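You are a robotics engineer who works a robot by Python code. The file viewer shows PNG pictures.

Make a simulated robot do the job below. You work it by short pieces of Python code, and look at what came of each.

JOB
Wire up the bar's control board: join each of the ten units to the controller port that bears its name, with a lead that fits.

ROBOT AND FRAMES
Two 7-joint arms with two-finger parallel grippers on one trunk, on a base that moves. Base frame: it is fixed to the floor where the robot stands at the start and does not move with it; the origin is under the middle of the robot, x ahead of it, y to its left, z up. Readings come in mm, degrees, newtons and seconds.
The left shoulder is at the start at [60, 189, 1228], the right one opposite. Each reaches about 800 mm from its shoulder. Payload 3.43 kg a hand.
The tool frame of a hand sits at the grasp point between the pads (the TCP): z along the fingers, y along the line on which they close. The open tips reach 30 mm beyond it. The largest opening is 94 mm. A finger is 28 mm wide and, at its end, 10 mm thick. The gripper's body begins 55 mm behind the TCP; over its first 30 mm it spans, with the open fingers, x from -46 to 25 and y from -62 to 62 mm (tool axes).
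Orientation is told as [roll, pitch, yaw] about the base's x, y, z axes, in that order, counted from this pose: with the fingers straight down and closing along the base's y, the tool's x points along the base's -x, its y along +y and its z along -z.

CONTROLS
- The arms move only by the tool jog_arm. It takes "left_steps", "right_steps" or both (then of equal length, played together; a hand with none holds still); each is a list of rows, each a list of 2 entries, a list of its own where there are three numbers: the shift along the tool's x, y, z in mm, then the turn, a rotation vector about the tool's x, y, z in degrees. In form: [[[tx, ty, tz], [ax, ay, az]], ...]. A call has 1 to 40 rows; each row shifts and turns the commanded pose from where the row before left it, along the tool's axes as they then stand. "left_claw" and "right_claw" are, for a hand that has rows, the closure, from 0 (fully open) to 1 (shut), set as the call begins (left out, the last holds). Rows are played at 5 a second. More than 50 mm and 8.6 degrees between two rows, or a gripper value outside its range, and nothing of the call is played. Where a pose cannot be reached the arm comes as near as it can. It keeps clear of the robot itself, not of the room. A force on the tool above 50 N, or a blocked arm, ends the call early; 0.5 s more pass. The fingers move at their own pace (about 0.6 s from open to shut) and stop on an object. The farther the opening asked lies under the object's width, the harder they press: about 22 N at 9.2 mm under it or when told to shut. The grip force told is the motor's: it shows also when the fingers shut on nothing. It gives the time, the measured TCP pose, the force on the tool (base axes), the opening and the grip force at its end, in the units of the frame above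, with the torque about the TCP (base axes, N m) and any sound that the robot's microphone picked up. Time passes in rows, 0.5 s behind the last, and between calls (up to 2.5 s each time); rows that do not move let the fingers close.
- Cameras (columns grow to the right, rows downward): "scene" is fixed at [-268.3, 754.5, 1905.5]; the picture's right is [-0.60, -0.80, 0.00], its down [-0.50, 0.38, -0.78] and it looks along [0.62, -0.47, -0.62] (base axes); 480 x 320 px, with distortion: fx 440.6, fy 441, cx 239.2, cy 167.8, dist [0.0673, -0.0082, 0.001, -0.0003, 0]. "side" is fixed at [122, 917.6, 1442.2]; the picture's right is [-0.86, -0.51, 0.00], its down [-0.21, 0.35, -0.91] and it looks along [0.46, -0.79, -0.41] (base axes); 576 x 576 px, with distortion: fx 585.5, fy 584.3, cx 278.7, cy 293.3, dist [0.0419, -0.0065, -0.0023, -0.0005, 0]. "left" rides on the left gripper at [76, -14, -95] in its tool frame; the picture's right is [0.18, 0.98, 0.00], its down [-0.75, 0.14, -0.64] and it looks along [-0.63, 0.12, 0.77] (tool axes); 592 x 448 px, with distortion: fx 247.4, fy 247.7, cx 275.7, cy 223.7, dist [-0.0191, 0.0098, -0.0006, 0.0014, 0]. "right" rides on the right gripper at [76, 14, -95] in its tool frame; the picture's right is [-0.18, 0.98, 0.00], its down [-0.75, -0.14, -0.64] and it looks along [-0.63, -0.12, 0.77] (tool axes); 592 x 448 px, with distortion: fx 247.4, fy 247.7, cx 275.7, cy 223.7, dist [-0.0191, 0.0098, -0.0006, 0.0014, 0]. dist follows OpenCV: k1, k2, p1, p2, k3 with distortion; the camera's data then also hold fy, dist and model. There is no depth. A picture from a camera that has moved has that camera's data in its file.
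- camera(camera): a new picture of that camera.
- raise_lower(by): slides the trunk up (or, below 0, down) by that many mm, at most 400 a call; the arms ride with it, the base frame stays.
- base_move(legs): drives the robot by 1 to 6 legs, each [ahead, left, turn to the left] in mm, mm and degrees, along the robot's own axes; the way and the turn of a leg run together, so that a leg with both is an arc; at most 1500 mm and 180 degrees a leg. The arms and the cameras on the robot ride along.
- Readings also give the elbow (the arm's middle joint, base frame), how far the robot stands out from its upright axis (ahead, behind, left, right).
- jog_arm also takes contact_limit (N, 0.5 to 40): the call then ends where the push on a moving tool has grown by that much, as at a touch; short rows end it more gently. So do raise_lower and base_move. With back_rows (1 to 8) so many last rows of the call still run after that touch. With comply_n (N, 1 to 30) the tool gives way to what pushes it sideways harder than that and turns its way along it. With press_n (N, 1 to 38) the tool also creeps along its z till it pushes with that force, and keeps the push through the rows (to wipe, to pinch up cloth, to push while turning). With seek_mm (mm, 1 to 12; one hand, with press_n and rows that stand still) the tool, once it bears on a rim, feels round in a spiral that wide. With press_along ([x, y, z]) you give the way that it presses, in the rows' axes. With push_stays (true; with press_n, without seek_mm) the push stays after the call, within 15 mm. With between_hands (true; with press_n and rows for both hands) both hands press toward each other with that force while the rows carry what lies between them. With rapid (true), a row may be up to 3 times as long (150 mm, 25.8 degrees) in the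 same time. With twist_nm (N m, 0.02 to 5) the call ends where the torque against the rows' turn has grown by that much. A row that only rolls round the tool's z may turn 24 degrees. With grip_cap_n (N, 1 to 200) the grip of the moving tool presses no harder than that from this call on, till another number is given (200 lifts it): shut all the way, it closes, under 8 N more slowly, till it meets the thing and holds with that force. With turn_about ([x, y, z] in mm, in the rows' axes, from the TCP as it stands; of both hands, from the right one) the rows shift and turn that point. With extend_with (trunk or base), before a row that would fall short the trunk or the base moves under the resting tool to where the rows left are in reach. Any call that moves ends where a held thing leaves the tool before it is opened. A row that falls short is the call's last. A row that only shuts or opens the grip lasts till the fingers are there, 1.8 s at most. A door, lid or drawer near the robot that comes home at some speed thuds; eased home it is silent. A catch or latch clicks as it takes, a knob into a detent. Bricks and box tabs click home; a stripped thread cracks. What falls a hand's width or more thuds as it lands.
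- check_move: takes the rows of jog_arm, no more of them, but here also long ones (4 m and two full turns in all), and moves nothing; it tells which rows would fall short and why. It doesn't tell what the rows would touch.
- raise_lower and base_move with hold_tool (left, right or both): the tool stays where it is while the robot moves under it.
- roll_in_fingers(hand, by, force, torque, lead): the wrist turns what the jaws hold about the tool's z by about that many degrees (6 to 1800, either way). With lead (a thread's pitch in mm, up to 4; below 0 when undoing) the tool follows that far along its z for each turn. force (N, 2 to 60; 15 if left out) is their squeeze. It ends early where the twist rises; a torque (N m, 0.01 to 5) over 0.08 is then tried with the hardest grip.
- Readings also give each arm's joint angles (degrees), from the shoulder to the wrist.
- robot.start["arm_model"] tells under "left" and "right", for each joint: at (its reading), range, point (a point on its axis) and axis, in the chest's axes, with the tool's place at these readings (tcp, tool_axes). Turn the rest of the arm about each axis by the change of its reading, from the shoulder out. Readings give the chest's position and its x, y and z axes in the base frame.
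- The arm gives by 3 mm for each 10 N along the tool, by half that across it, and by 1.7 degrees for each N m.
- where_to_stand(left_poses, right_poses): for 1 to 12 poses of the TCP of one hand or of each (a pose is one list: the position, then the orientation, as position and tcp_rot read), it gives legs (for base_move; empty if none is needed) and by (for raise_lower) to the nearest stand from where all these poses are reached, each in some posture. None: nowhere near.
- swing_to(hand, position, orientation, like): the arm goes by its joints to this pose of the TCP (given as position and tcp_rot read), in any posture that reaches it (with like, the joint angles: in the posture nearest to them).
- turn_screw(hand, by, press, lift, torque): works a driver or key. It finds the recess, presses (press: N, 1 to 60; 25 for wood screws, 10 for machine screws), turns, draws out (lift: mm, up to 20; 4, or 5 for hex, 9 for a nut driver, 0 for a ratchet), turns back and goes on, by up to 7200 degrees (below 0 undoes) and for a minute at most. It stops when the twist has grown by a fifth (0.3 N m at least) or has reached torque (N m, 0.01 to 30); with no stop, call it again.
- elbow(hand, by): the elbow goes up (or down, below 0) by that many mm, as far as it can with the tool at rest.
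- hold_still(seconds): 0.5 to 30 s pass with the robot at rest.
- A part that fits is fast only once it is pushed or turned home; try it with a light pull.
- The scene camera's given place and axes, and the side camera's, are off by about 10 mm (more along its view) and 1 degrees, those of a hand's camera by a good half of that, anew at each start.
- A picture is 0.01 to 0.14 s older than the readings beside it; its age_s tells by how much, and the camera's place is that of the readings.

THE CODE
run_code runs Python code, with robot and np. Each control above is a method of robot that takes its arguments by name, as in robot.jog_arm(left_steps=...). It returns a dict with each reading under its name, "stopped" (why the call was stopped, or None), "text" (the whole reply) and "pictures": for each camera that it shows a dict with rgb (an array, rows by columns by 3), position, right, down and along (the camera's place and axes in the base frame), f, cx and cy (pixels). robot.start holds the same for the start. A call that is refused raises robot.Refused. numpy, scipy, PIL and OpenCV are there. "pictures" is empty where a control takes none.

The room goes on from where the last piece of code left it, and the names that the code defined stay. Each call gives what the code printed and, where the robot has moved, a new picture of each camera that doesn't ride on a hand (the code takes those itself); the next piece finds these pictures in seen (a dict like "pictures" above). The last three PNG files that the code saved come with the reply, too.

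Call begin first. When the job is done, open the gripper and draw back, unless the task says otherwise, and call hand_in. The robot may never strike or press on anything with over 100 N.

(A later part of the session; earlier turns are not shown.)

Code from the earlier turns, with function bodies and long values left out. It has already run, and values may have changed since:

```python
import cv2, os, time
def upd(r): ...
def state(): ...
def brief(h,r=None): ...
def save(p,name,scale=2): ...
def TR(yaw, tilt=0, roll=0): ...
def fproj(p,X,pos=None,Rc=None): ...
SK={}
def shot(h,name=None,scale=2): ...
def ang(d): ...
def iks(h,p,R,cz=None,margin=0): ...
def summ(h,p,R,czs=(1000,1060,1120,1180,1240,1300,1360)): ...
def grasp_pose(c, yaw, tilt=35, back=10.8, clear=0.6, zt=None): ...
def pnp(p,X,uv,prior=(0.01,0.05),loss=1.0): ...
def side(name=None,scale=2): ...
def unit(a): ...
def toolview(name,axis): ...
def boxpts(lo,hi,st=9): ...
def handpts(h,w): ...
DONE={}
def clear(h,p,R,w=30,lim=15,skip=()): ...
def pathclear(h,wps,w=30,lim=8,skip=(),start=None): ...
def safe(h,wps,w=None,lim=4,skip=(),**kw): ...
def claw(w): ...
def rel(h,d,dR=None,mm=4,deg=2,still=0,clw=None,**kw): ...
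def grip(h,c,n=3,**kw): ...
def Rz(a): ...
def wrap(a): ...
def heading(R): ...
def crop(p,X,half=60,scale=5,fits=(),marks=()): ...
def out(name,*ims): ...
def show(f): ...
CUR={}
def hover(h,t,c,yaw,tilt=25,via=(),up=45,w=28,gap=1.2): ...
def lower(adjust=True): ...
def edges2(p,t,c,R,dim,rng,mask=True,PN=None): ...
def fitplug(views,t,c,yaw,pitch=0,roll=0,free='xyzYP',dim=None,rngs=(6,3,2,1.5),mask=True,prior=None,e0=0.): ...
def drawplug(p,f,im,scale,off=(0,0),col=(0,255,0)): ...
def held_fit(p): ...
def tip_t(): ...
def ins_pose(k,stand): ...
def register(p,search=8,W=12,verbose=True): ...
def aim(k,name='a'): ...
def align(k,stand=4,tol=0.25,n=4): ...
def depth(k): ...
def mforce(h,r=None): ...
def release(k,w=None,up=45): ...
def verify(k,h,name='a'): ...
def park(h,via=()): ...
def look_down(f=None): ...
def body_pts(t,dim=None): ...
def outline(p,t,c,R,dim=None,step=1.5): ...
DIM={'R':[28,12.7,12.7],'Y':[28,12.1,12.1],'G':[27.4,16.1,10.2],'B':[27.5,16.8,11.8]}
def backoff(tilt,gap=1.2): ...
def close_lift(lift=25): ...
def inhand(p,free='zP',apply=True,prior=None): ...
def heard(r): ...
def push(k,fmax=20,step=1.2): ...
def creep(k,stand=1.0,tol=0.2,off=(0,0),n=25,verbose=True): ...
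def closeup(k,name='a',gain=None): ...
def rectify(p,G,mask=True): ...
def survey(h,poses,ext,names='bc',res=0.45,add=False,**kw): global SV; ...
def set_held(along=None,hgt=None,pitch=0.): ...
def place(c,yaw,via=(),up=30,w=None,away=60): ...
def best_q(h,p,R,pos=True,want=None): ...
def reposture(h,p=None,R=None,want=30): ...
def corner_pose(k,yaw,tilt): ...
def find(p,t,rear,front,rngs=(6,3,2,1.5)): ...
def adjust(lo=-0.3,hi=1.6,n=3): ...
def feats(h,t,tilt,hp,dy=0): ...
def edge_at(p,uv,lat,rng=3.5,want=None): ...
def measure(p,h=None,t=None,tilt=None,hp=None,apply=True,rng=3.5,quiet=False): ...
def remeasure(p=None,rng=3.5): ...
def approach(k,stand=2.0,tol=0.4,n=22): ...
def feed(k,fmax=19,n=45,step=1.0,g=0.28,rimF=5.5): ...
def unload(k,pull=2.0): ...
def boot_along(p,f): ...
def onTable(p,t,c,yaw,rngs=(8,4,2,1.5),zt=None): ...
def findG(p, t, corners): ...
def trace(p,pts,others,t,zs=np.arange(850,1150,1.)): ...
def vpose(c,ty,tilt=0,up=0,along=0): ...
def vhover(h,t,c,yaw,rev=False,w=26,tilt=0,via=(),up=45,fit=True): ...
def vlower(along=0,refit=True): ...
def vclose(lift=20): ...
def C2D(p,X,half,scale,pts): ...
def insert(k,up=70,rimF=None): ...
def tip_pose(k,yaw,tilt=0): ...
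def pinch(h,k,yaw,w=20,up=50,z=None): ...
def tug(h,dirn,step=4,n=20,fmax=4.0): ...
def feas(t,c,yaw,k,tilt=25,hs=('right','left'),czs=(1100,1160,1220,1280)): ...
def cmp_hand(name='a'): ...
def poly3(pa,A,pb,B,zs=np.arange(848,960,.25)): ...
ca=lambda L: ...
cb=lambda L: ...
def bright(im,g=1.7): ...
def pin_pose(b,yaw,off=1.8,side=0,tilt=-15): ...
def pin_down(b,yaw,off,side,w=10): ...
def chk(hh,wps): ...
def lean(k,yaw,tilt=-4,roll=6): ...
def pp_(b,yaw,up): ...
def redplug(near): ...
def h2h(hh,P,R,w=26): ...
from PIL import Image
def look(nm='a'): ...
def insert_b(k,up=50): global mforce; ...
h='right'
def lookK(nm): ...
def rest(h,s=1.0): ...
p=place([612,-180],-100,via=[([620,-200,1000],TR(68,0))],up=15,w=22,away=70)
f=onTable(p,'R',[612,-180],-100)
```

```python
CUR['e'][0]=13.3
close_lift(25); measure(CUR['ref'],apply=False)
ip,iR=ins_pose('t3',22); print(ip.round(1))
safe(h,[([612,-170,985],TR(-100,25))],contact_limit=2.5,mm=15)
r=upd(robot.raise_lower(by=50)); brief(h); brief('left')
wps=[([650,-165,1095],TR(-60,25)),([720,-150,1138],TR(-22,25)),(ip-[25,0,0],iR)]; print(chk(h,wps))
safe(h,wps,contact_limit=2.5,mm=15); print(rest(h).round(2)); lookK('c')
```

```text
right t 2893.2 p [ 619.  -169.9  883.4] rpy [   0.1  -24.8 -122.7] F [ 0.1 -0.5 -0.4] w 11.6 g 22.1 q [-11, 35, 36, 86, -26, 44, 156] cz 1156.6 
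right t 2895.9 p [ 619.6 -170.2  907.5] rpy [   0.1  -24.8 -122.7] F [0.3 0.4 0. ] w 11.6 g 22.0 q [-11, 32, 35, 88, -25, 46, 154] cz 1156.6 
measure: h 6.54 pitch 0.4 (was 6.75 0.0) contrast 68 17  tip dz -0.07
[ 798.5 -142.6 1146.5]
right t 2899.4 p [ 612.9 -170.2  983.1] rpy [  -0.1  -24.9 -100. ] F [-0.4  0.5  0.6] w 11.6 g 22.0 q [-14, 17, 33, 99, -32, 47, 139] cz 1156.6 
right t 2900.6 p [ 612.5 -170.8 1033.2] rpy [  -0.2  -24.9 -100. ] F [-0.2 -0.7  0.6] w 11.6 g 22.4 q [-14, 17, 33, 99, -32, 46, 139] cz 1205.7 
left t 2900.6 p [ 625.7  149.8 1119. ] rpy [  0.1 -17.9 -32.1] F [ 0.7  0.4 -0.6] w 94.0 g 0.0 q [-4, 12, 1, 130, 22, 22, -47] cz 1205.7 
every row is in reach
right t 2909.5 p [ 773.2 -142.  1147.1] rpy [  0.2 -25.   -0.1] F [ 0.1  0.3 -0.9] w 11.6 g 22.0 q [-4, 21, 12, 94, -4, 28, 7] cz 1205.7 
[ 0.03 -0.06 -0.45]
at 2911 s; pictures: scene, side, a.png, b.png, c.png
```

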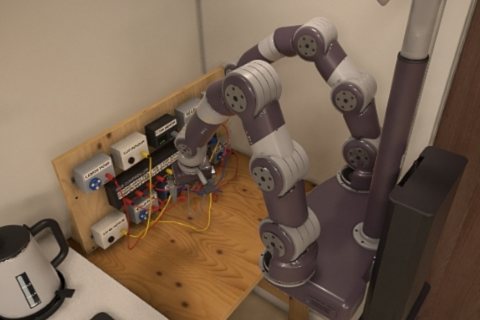

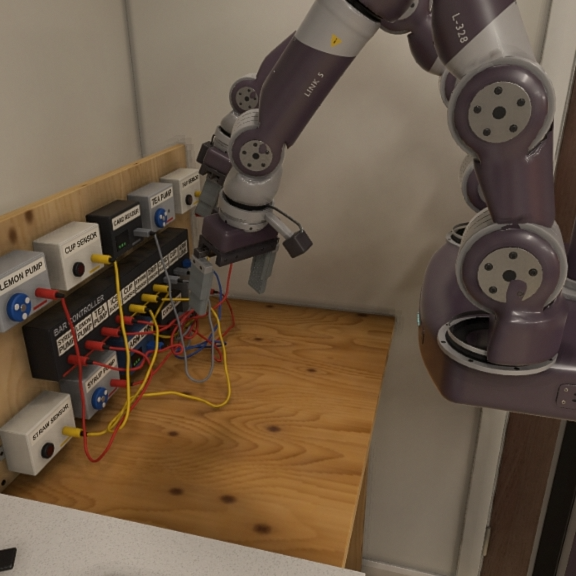

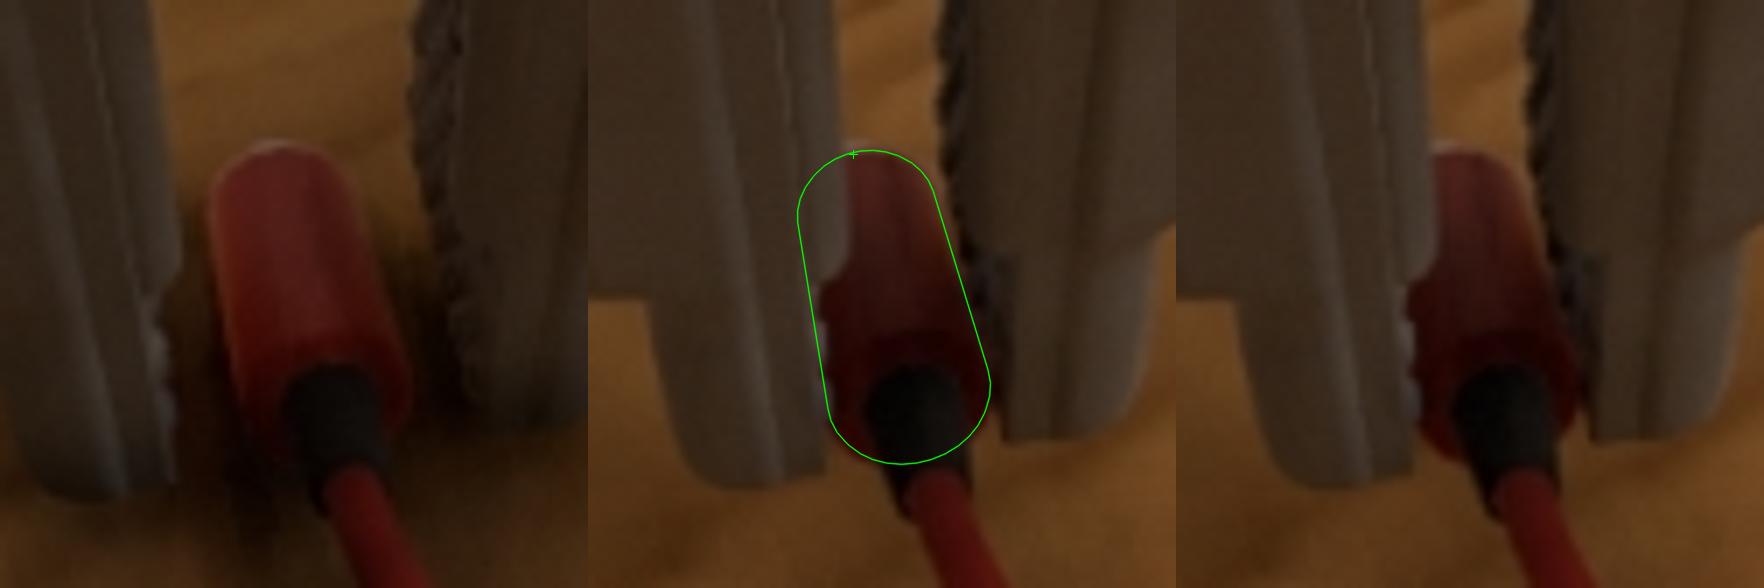

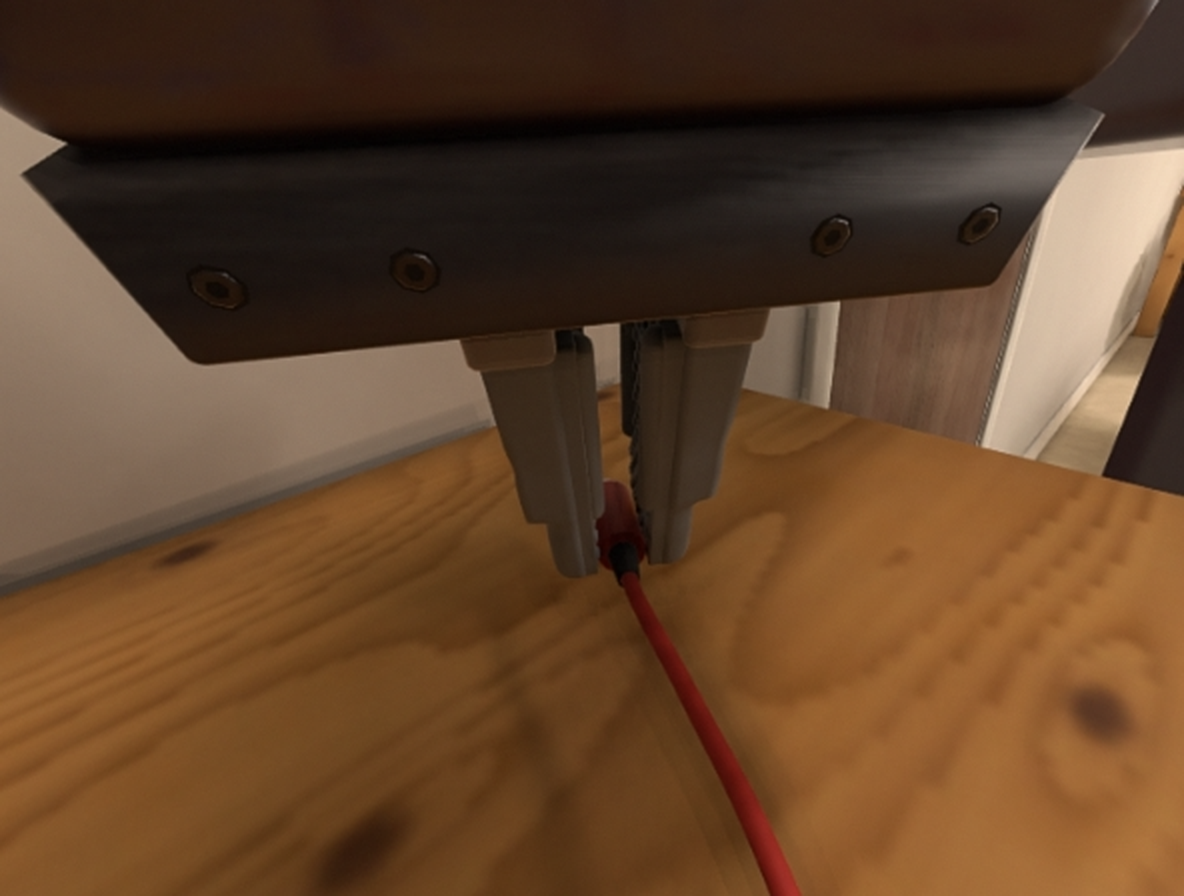

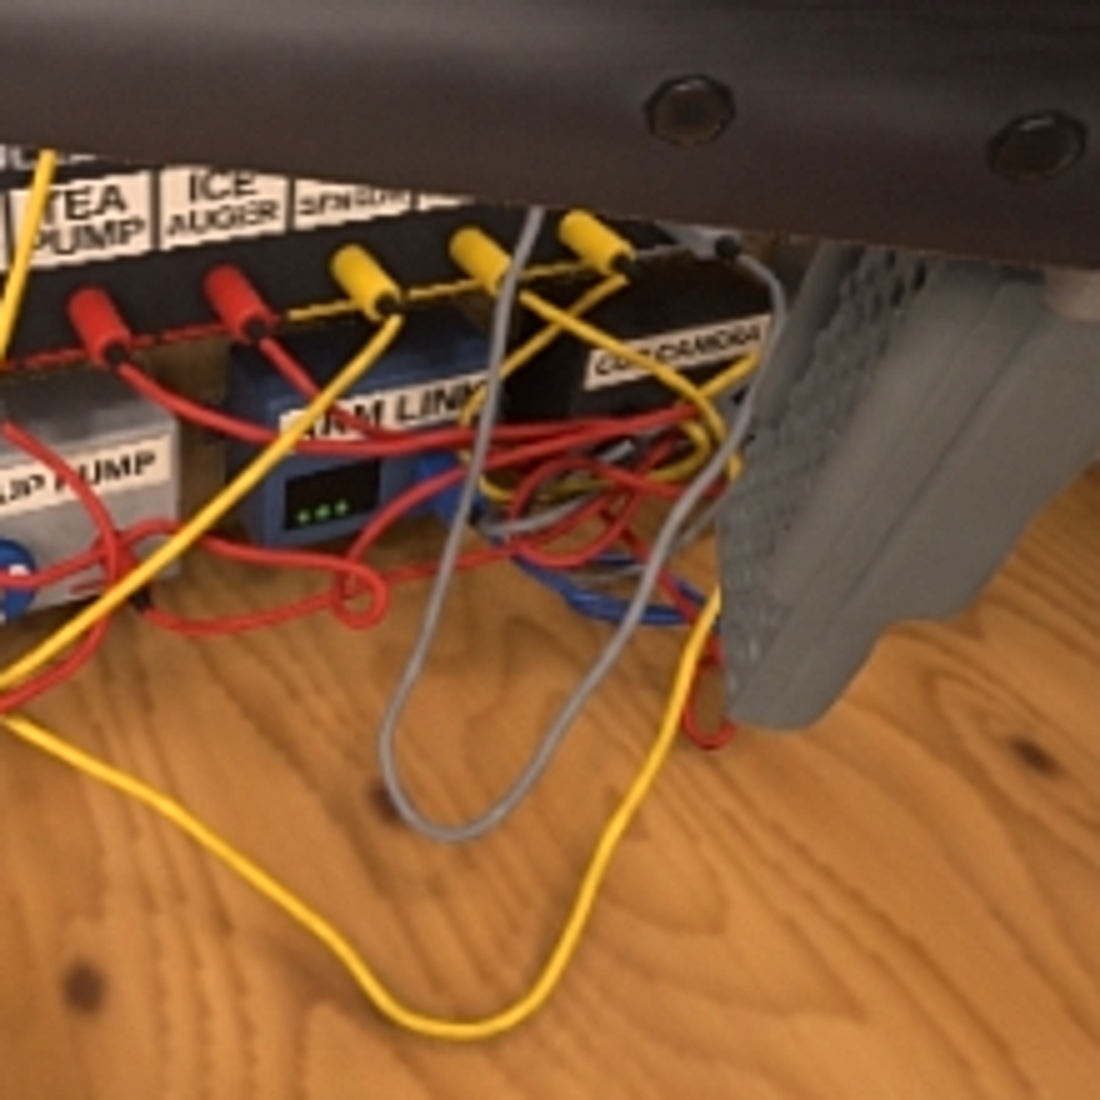

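```python
safe(h,[(ip,iR)],contact_limit=2.5,mm=10); state(); aim('t3','c'); cmp_hand(); save(CUR['pic'],'b'); measure(CUR['pic'],apply=False)
```

```text
right t 2912.4 p [ 798.6 -141.8 1147.4] rpy [ -0.3 -25.2   0. ] F [-0.3  0.2 -1.2] w 11.6 g 21.8 q [-4, 25, 11, 88, -4, 30, 7] cz 1205.7 
register n 115 med 0.09 dtcp [ 0.71  0.6  -0.46] drot [0.1  0.06 0.03]
socket - tip [21.76 -0.54 -0.13] axis yaw -0.0 pitch 0.1
measure: h 6.66 pitch 0.8 (was 6.75 0.0) contrast 94 36  tip dz 0.22
at 2913 s; pictures: scene, side, c.png, a.png, b.png
```

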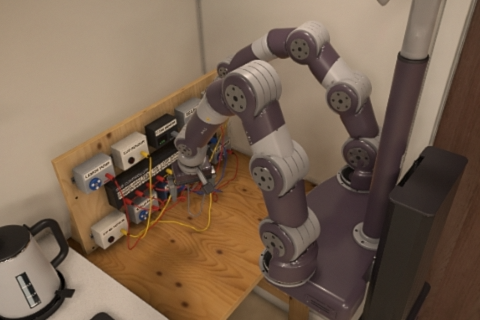

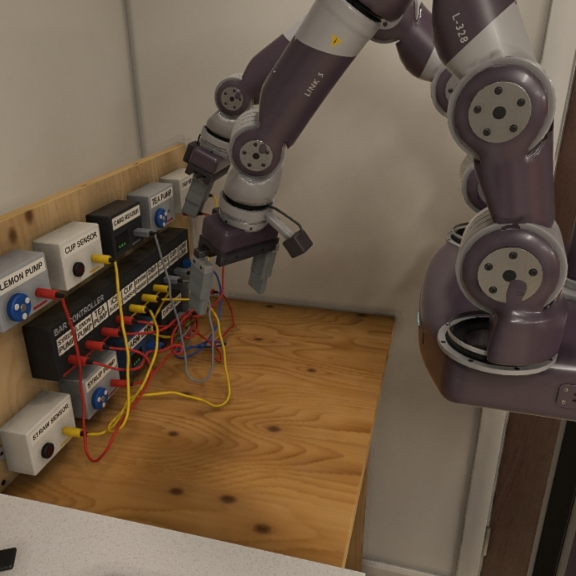

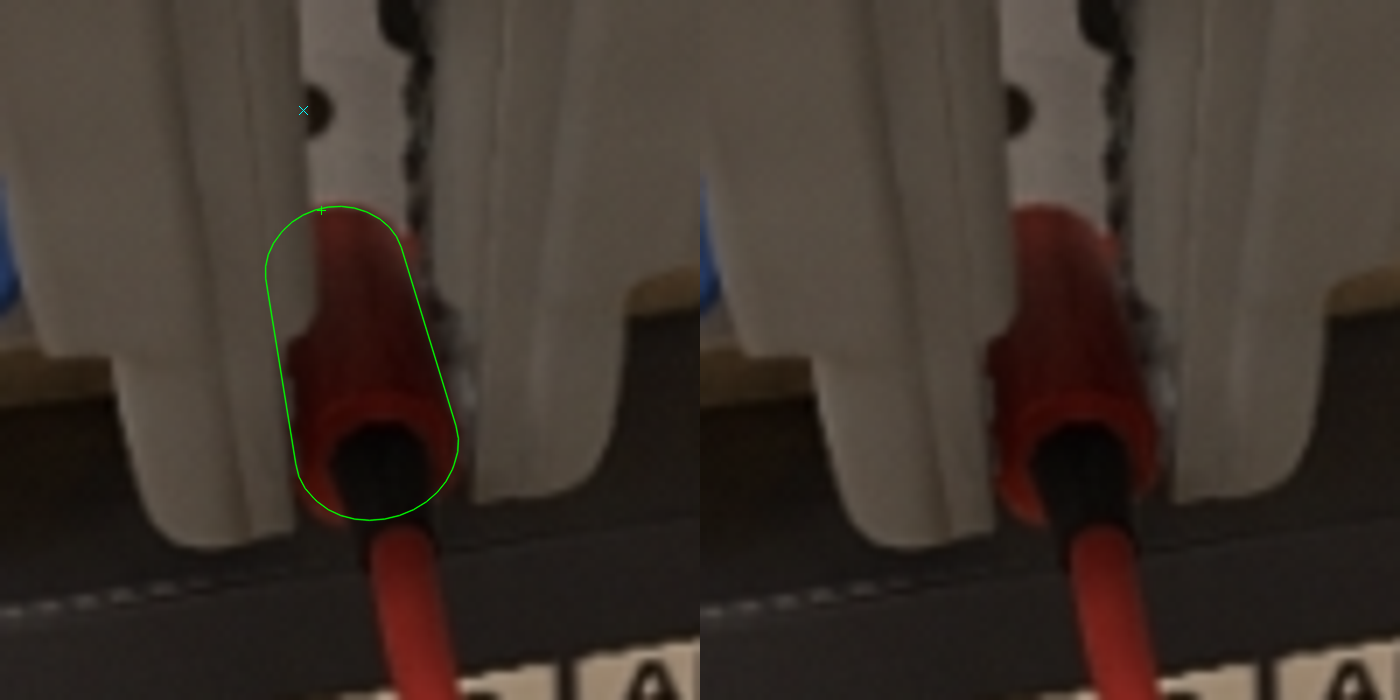

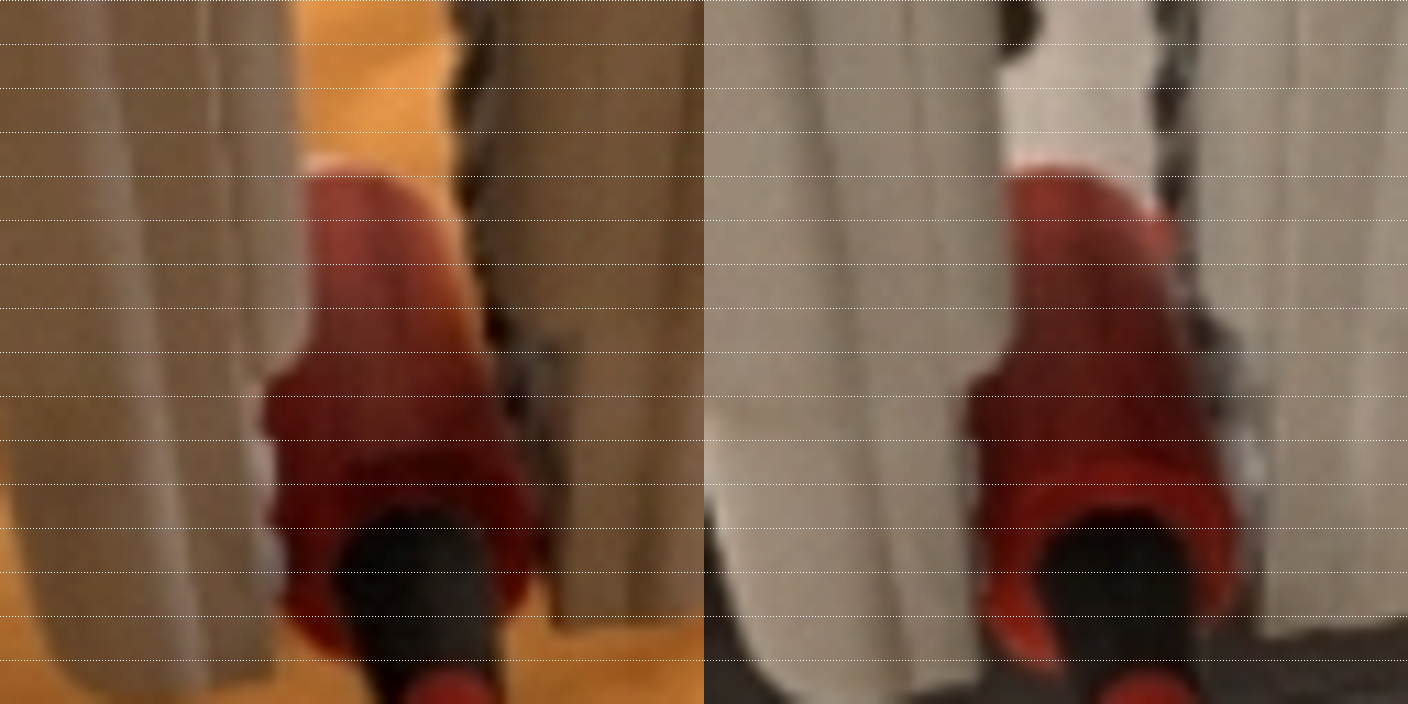

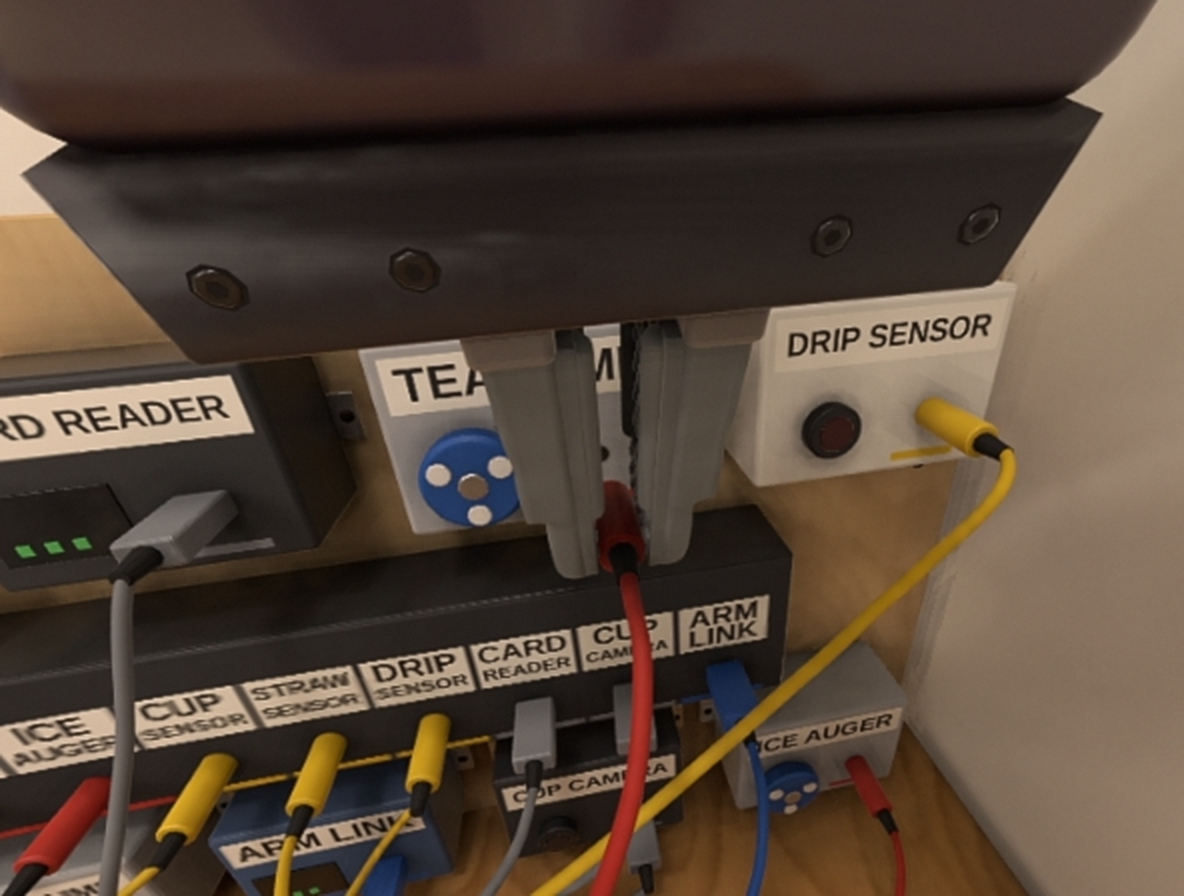

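```python
print(insert('t3',up=50)); print(DONE,len(DONE))
```

```text
approach [[21.8, -0.5, -0.1], [8.9, 0.8, 1.2], [6.9, 0.1, 0.3], [5.8, 0.1, 0.4], [4.3, 0.7, -0.6], [2.7, -0.9, -0.7], [1.6, -0.9, 0.3], [1.3, -0.2, 0.3]] rot err 0.3
[0,0,-1][-0.9,-0.3,-0.3] [0,0,-1][-0.4,-0.9,0.6] [-1,2,0][0.6,0.2,0.2] [-1,2,0][1.6,0.2,0.2] [-2,1,0][1.8,0.2,0.2] [-4,2,-2][2.5,0.2,0.3] [-4,0,0][3.0,0.3,0.2] [-6,1,0][3.5,0.2,0.2] [-7,0,1][3.9,0.2,0.2] [-8,1,0][4.3,0.2,0.2] [-9,0,2][4.8,0.2,0.2] [-10,0,0][5.0,0.3,0.2] [-10,0,0][5.0,0.3,0.2] [-12,0,0][5.7,0.3,0.2] [-9,0,0][8.3,0.2,0.2]SNAP [-9,0,0][9.3,0.2,0.2] [-10,0,-2][9.5,0.2,0.2] [-12,1,-1][9.5,0.2,0.2] [-14,-1,-1][9.5,0.2,0.1] [-17,-2,-1][9.6,0.2,0.1]
['heard: snap']
snap
right t 2936.8 p [ 830.3 -142.2 1147.1] rpy [ -0.4 -24.2   0. ] F [-16.3  -2.6  -0.8] w 11.6 g 21.8 q [-4, 34, 8, 78, -3, 37, 6] cz 1207.4 
pull test [ 3.8 -0.6  0.4] depth [9.51 0.24 0.24] was [9.55 0.19 0.12] []
right t 2945.7 p [ 829.7 -142.  1146.5] rpy [ -0.4 -25.2   0. ] F [ 0.7  0.3 -0.7] w 21.7 g 0.1 q [-4, 32, 9, 80, -3, 34, 6] cz 1206.7 
right t 2949.5 p [ 789.5 -141.1 1197.3] rpy [ -0.4 -25.2   0. ] F [ 0.5  0.2 -0.6] w 21.7 g 0.1 q [-4, 21, 8, 88, -4, 38, 7] cz 1206.7 
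register n 111 med 0.10 dtcp [-0.29 -0.05  0.42] drot [0.03 0.03 0.02]
seat gap -0.9
True
{'b0': 'YB1', 'b2': 'BL2', 'b1': 'RB1', 'b3': 'GB2', 'c9': 'BL1', 'c8': 'GB1', 'c0': 'RB2', 'c6': 'YC1', 'c2': 'RD1', 'c3': 'RC4', 'b4': 'RC3', 'c7': 'GAl', 'c5': 'YB2', 'c1': 'RAn', 't0': 'RAf', 'c4': 'P1', 't1': 'P2', 't2': 'GAr', 't4': 'YC2', 't3': 'RD2'} 20
at 2950 s; pictures: scene, side, c.png, a.png, b.png
```

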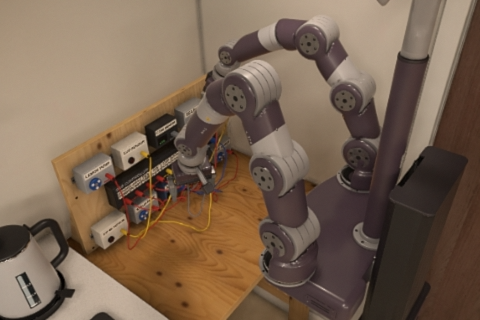

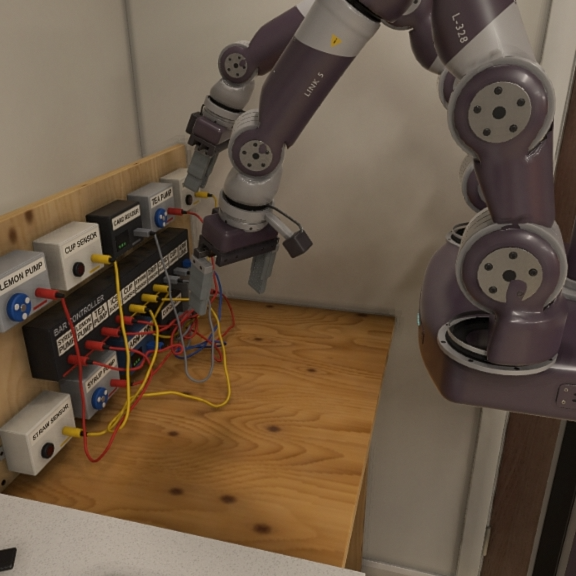

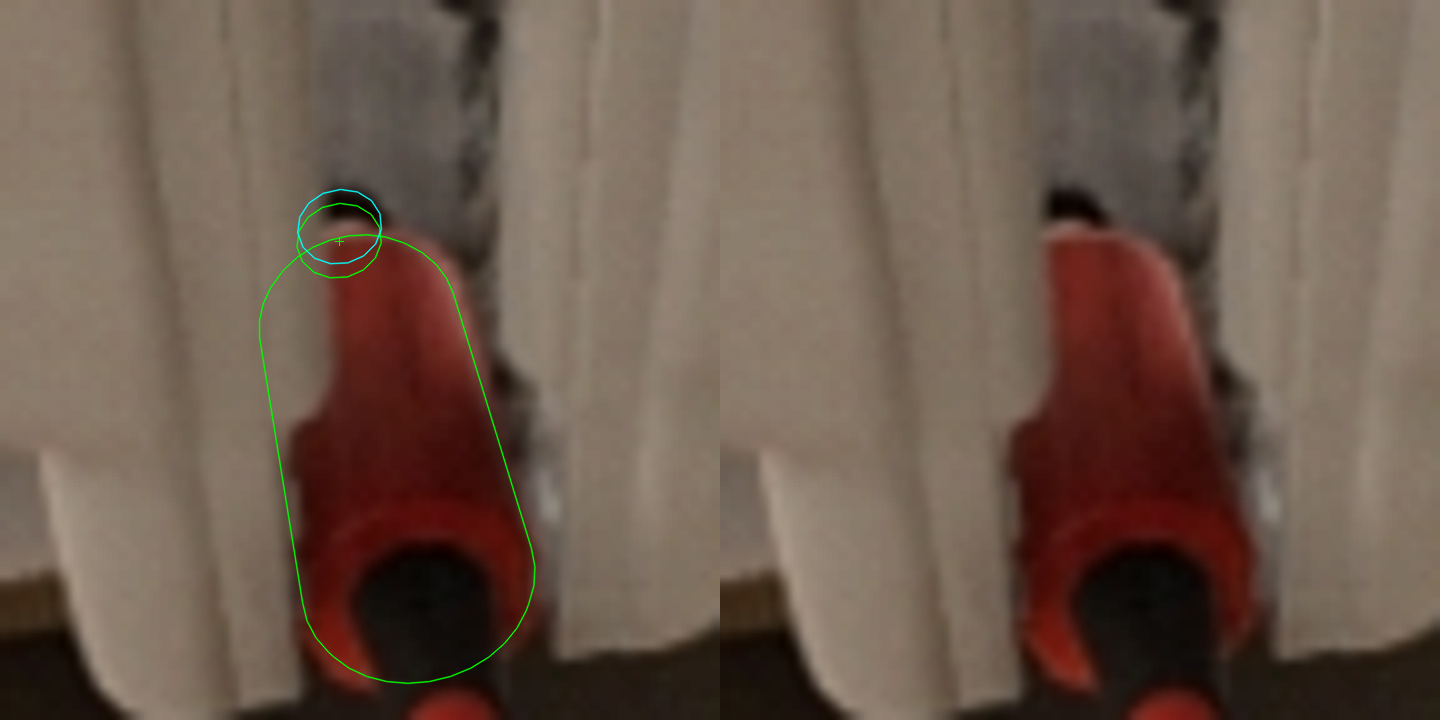

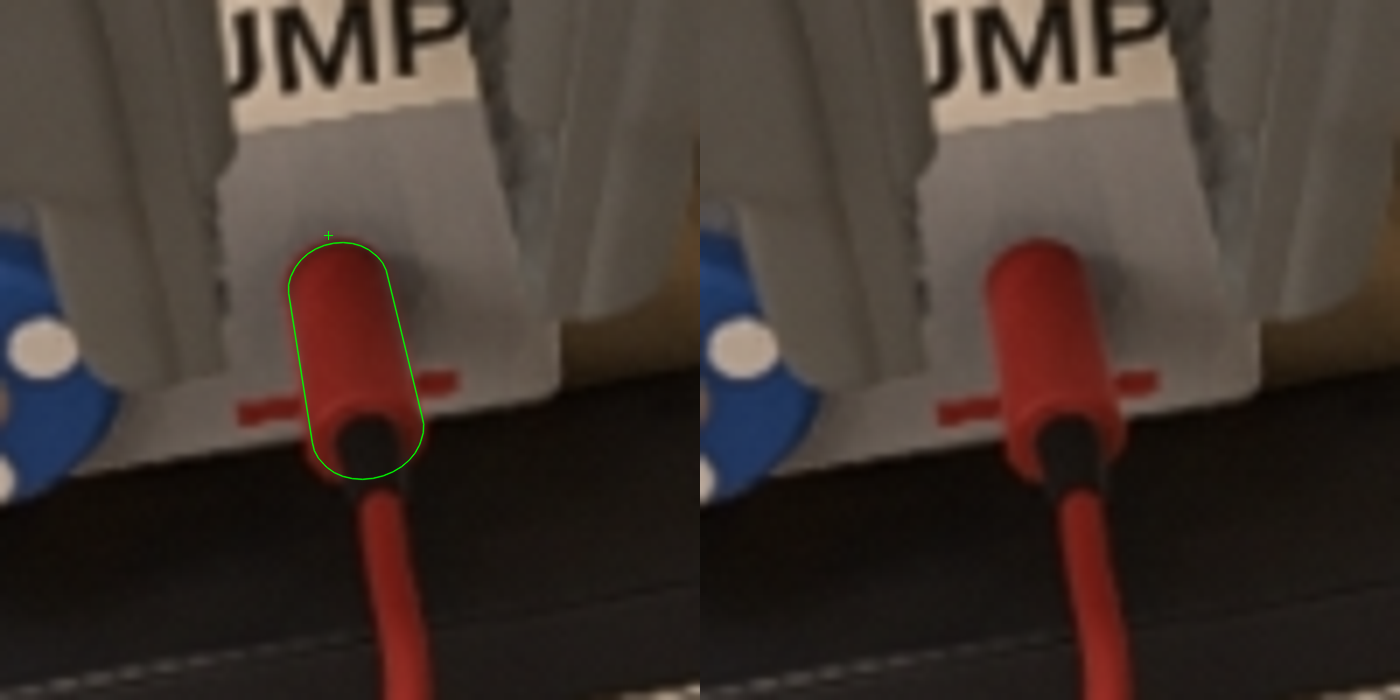

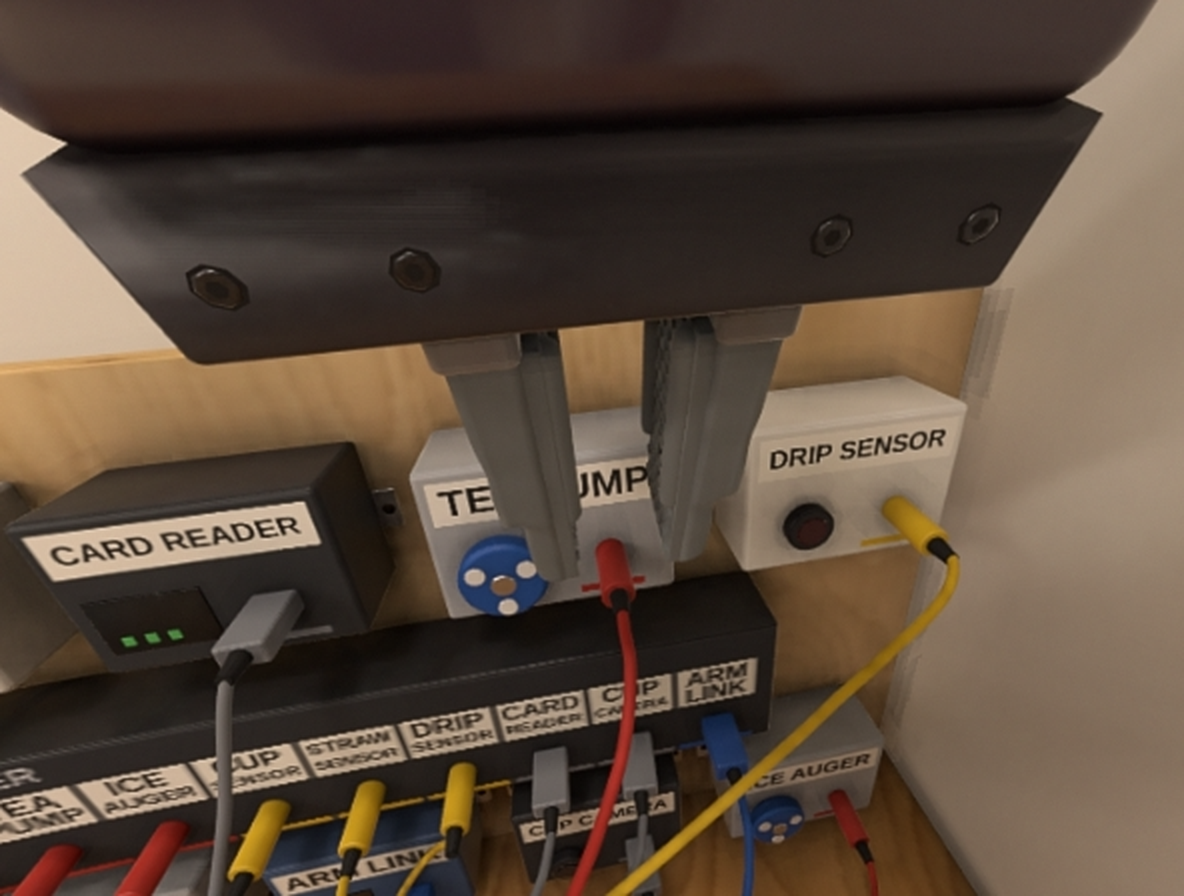

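```python
FV=[]
def view(hh,wps):
    safe(hh,wps,claw=0,contact_limit=3,quiet=True,mm=25); state(); p=shot(hh); register(p,verbose=False); FV.append(p); return p
safe('right',[([735,-150,1205],TR(0,22))],contact_limit=3,quiet=True)
view('right',[([715,-200,1200],TR(0,22))])
view('right',[([700,-90,1200],TR(0,22))])
view('right',[([650,-150,1170],TR(0,15)),([690,-170,1085],TR(0,22))])
view('right',[([640,-170,1060],TR(0,15)),([660,-200,985],TR(0,18))])
safe('right',[([590,-220,1100],TR(0,5))],contact_limit=3,quiet=True,mm=25)
view('left',[([660,170,1170],TR(-10,15)),([720,190,1200],TR(0,22))])
view('left',[([690,170,1180],TR(0,18)),([700,170,1090],TR(0,20))])
view('left',[([680,100,1130],TR(0,15)),([690,30,1100],TR(0,20))])
view('left',[([650,120,1100],TR(-10,12)),([680,200,985],TR(-10,15))])
brief('left'); brief('right')
TY=dict(zip(['c%d'%i for i in range(10)],'RRRRYYYGGB')); TY.update(b0='Y',b1='R',b2='B',b3='G',b4='R',t0='R',t1='Y',t2='G',t3='R',t4='Y')
for i,p in enumerate(FV): print(i,p['name'],p['tp'].round(0))
save(FV[2],'c'); save(FV[3],'b'); save(FV[7],'a')
```

```text
left t 3011.9 p [677.2 197.3 985.6] rpy [  0.1 -15.   -9.8] F [-0.6  0.3 -0.2] w 94.0 g 0.1 q [0, 29, 21, 110, 27, 6, -36] cz 1211.3 
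right t 3011.9 p [ 589.5 -221.1 1103.8] rpy [ 0.2 -4.9  0.1] F [ 0.1  0.5 -0.3] w 93.9 g 0.1 q [9, 3, 20, 119, 2, 32, -11] cz 1211.3 
0 right [ 716. -199. 1201.]
1 right [ 699.  -92. 1201.]
2 right [ 690. -171. 1084.]
3 right [ 662. -201.  984.]
4 left [ 720.  192. 1199.]
5 left [ 695.  168. 1090.]
6 left [ 692.   32. 1100.]
7 left [678. 197. 985.]
at 3012 s; pictures: scene, side, c.png, b.png, a.png
```

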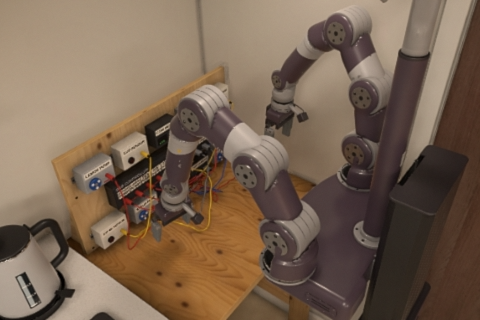

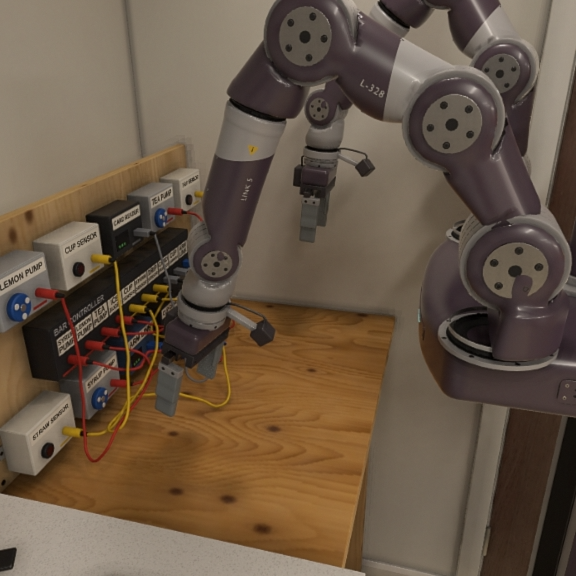

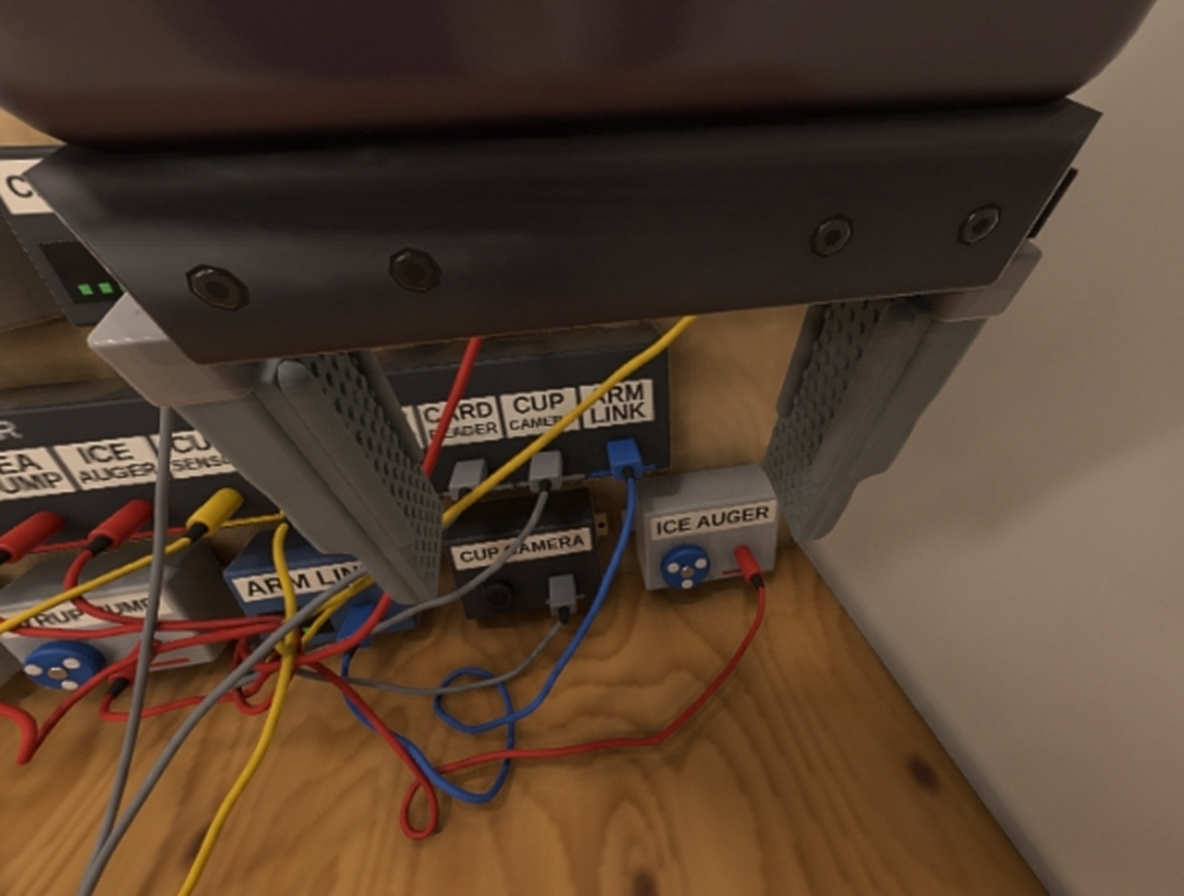

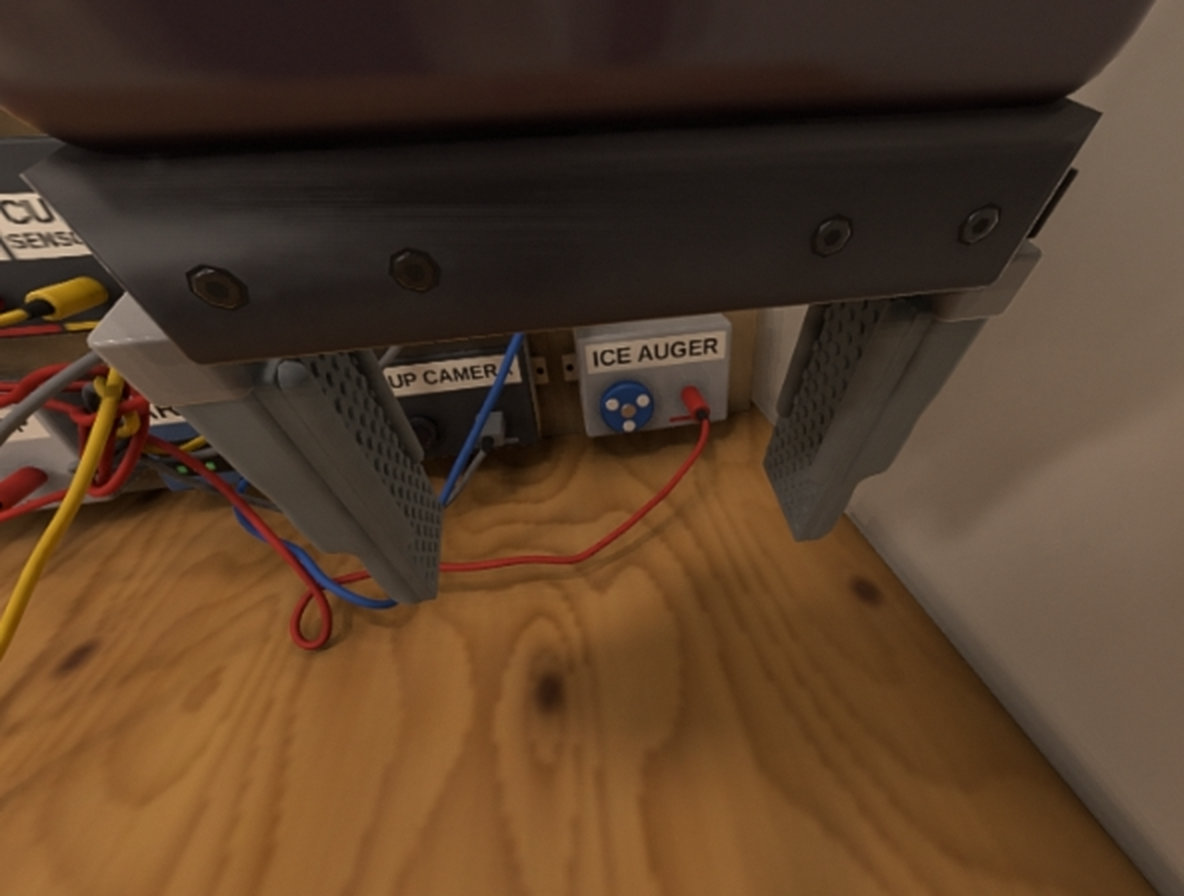

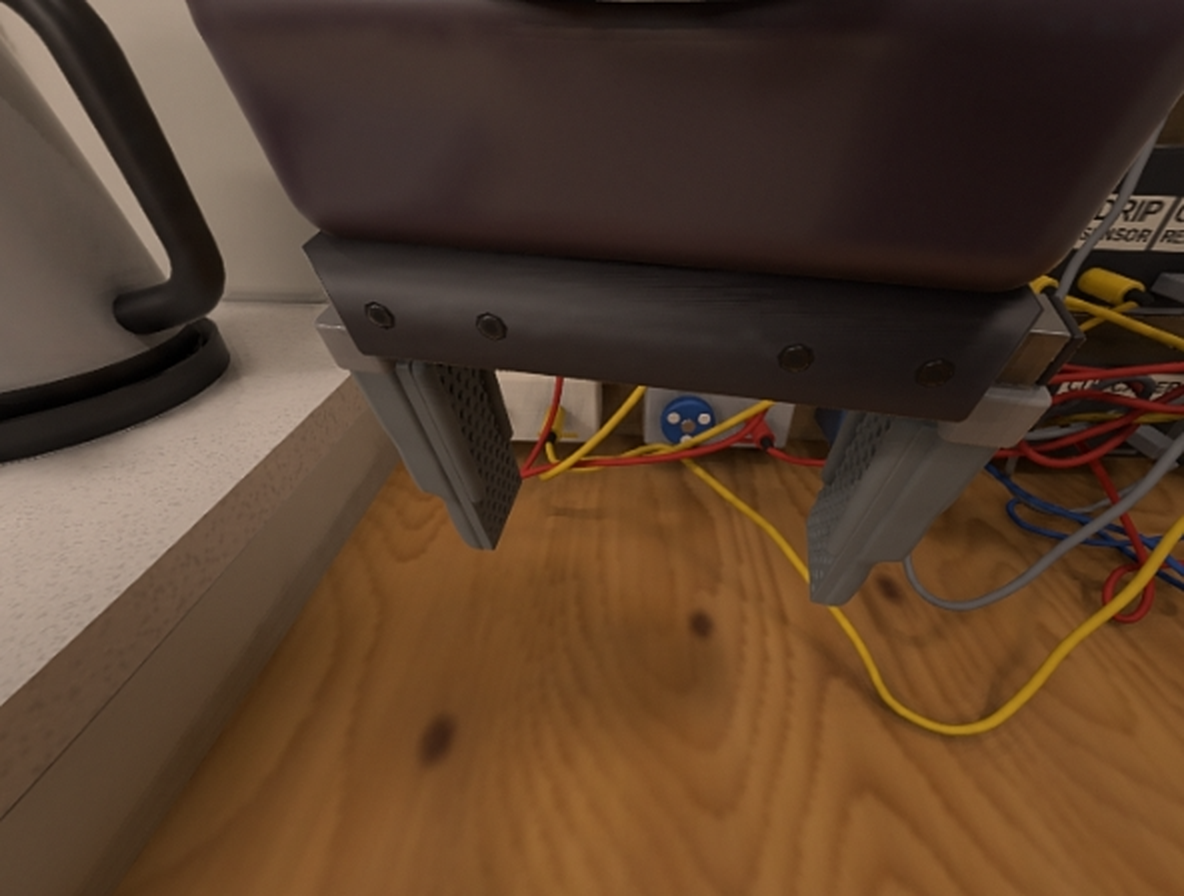

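```python
def vis(p,X):
    uv=fproj(p,X)
    if not(22<uv[0]<570 and 22<uv[1]<426): return False
    if np.dot(X-p['position'],p['along'])<0 if 'position' in p and False else False: return False
    Xt=p['tR'].T@(X-p['tp']); cam=np.array([76,-14 if p['name']=='left' else 14,-95.])
    for s in np.linspace(0,1,120):
        q=cam+(Xt-cam)*s
        if -140<q[2]<-50 and -48<q[0]<30 and abs(q[1])<70: return False
        if -56<q[2]<32 and abs(q[0])<16 and 45<abs(q[1])<70: return False
    return True
tiles={}
for k,t in TY.items():
    c=SK[k]-[DIM[t][0]/2,0,0]; cand=[]
    for i,p in enumerate(FV):
        A,B=SK[k]+[0,0,7],SK[k]-[30,0,0]
        if vis(p,A) and vis(p,B): cand.append((np.linalg.norm(fproj(p,SK[k])-fproj(p,B)),i))
    cand.sort(reverse=True); print(k,[(round(a),i) for a,i in cand],end='; ')
    ims=[]
    for a,i in cand[:2]:
        f0=dict(t=t,c=c,yaw=0,pitch=0,roll=0,dim=DIM[t]); im=np.ascontiguousarray(bright(crop(FV[i],c,27,6,[f0]),1.5)); cv2.putText(im,'%s v%d'%(k,i),(5,20),0,0.7,(255,255,255),2); ims.append(im)
    while len(ims)<2: ims.append(np.zeros((324,324,3),np.uint8))
    tiles[k]=ims
def sheet(ks,n):
    rows=[]
    for grp in ks:
        rows+= [np.hstack([tiles[k][j] for k in grp]) for j in(0,1)]
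    Image.fromarray(np.vstack(rows)).save(n+'.png')
sheet([['c%d'%i for i in range(5)],['c%d'%i for i in range(5,10)]],'c'); sheet([['t%d'%i for i in range(5)],['b%d'%i for i in range(5)]],'b'); save(FV[6],'a')
```

```text
c0 [(29, 1), (18, 4), (14, 5)]; c1 [(26, 1), (18, 4), (13, 5)]; c2 [(23, 1), (19, 4), (14, 6), (14, 5)]; c3 [(30, 0), (27, 2), (21, 1), (20, 4), (14, 6)]; c4 [(26, 0), (23, 2), (21, 4), (19, 1), (13, 6)]; c5 [(24, 0), (24, 4), (18, 1), (14, 6)]; c6 [(26, 4), (23, 5), (22, 0), (17, 1)]; c7 [(20, 0), (17, 1), (14, 2)]; c8 [(19, 0), (17, 1), (13, 2)]; c9 [(22, 6), (18, 0), (17, 1), (13, 2)]; b0 [(29, 1), (18, 4), (17, 6), (16, 5), (13, 7)]; b1 [(29, 0), (27, 2), (22, 1), (19, 4), (16, 5), (16, 6)]; b2 [(23, 0), (23, 4), (19, 5), (19, 1), (16, 6)]; b3 [(20, 0), (19, 6), (17, 1), (16, 2), (12, 3)]; b4 [(25, 6), (19, 0), (18, 1), (16, 2), (12, 3)]; t0 [(15, 4)]; t1 [(25, 1)]; t2 [(25, 0), (25, 4)]; t3 [(16, 0), (14, 1)]; t4 [(16, 0)];
at 3012 s; pictures: c.png, b.png, a.png
```

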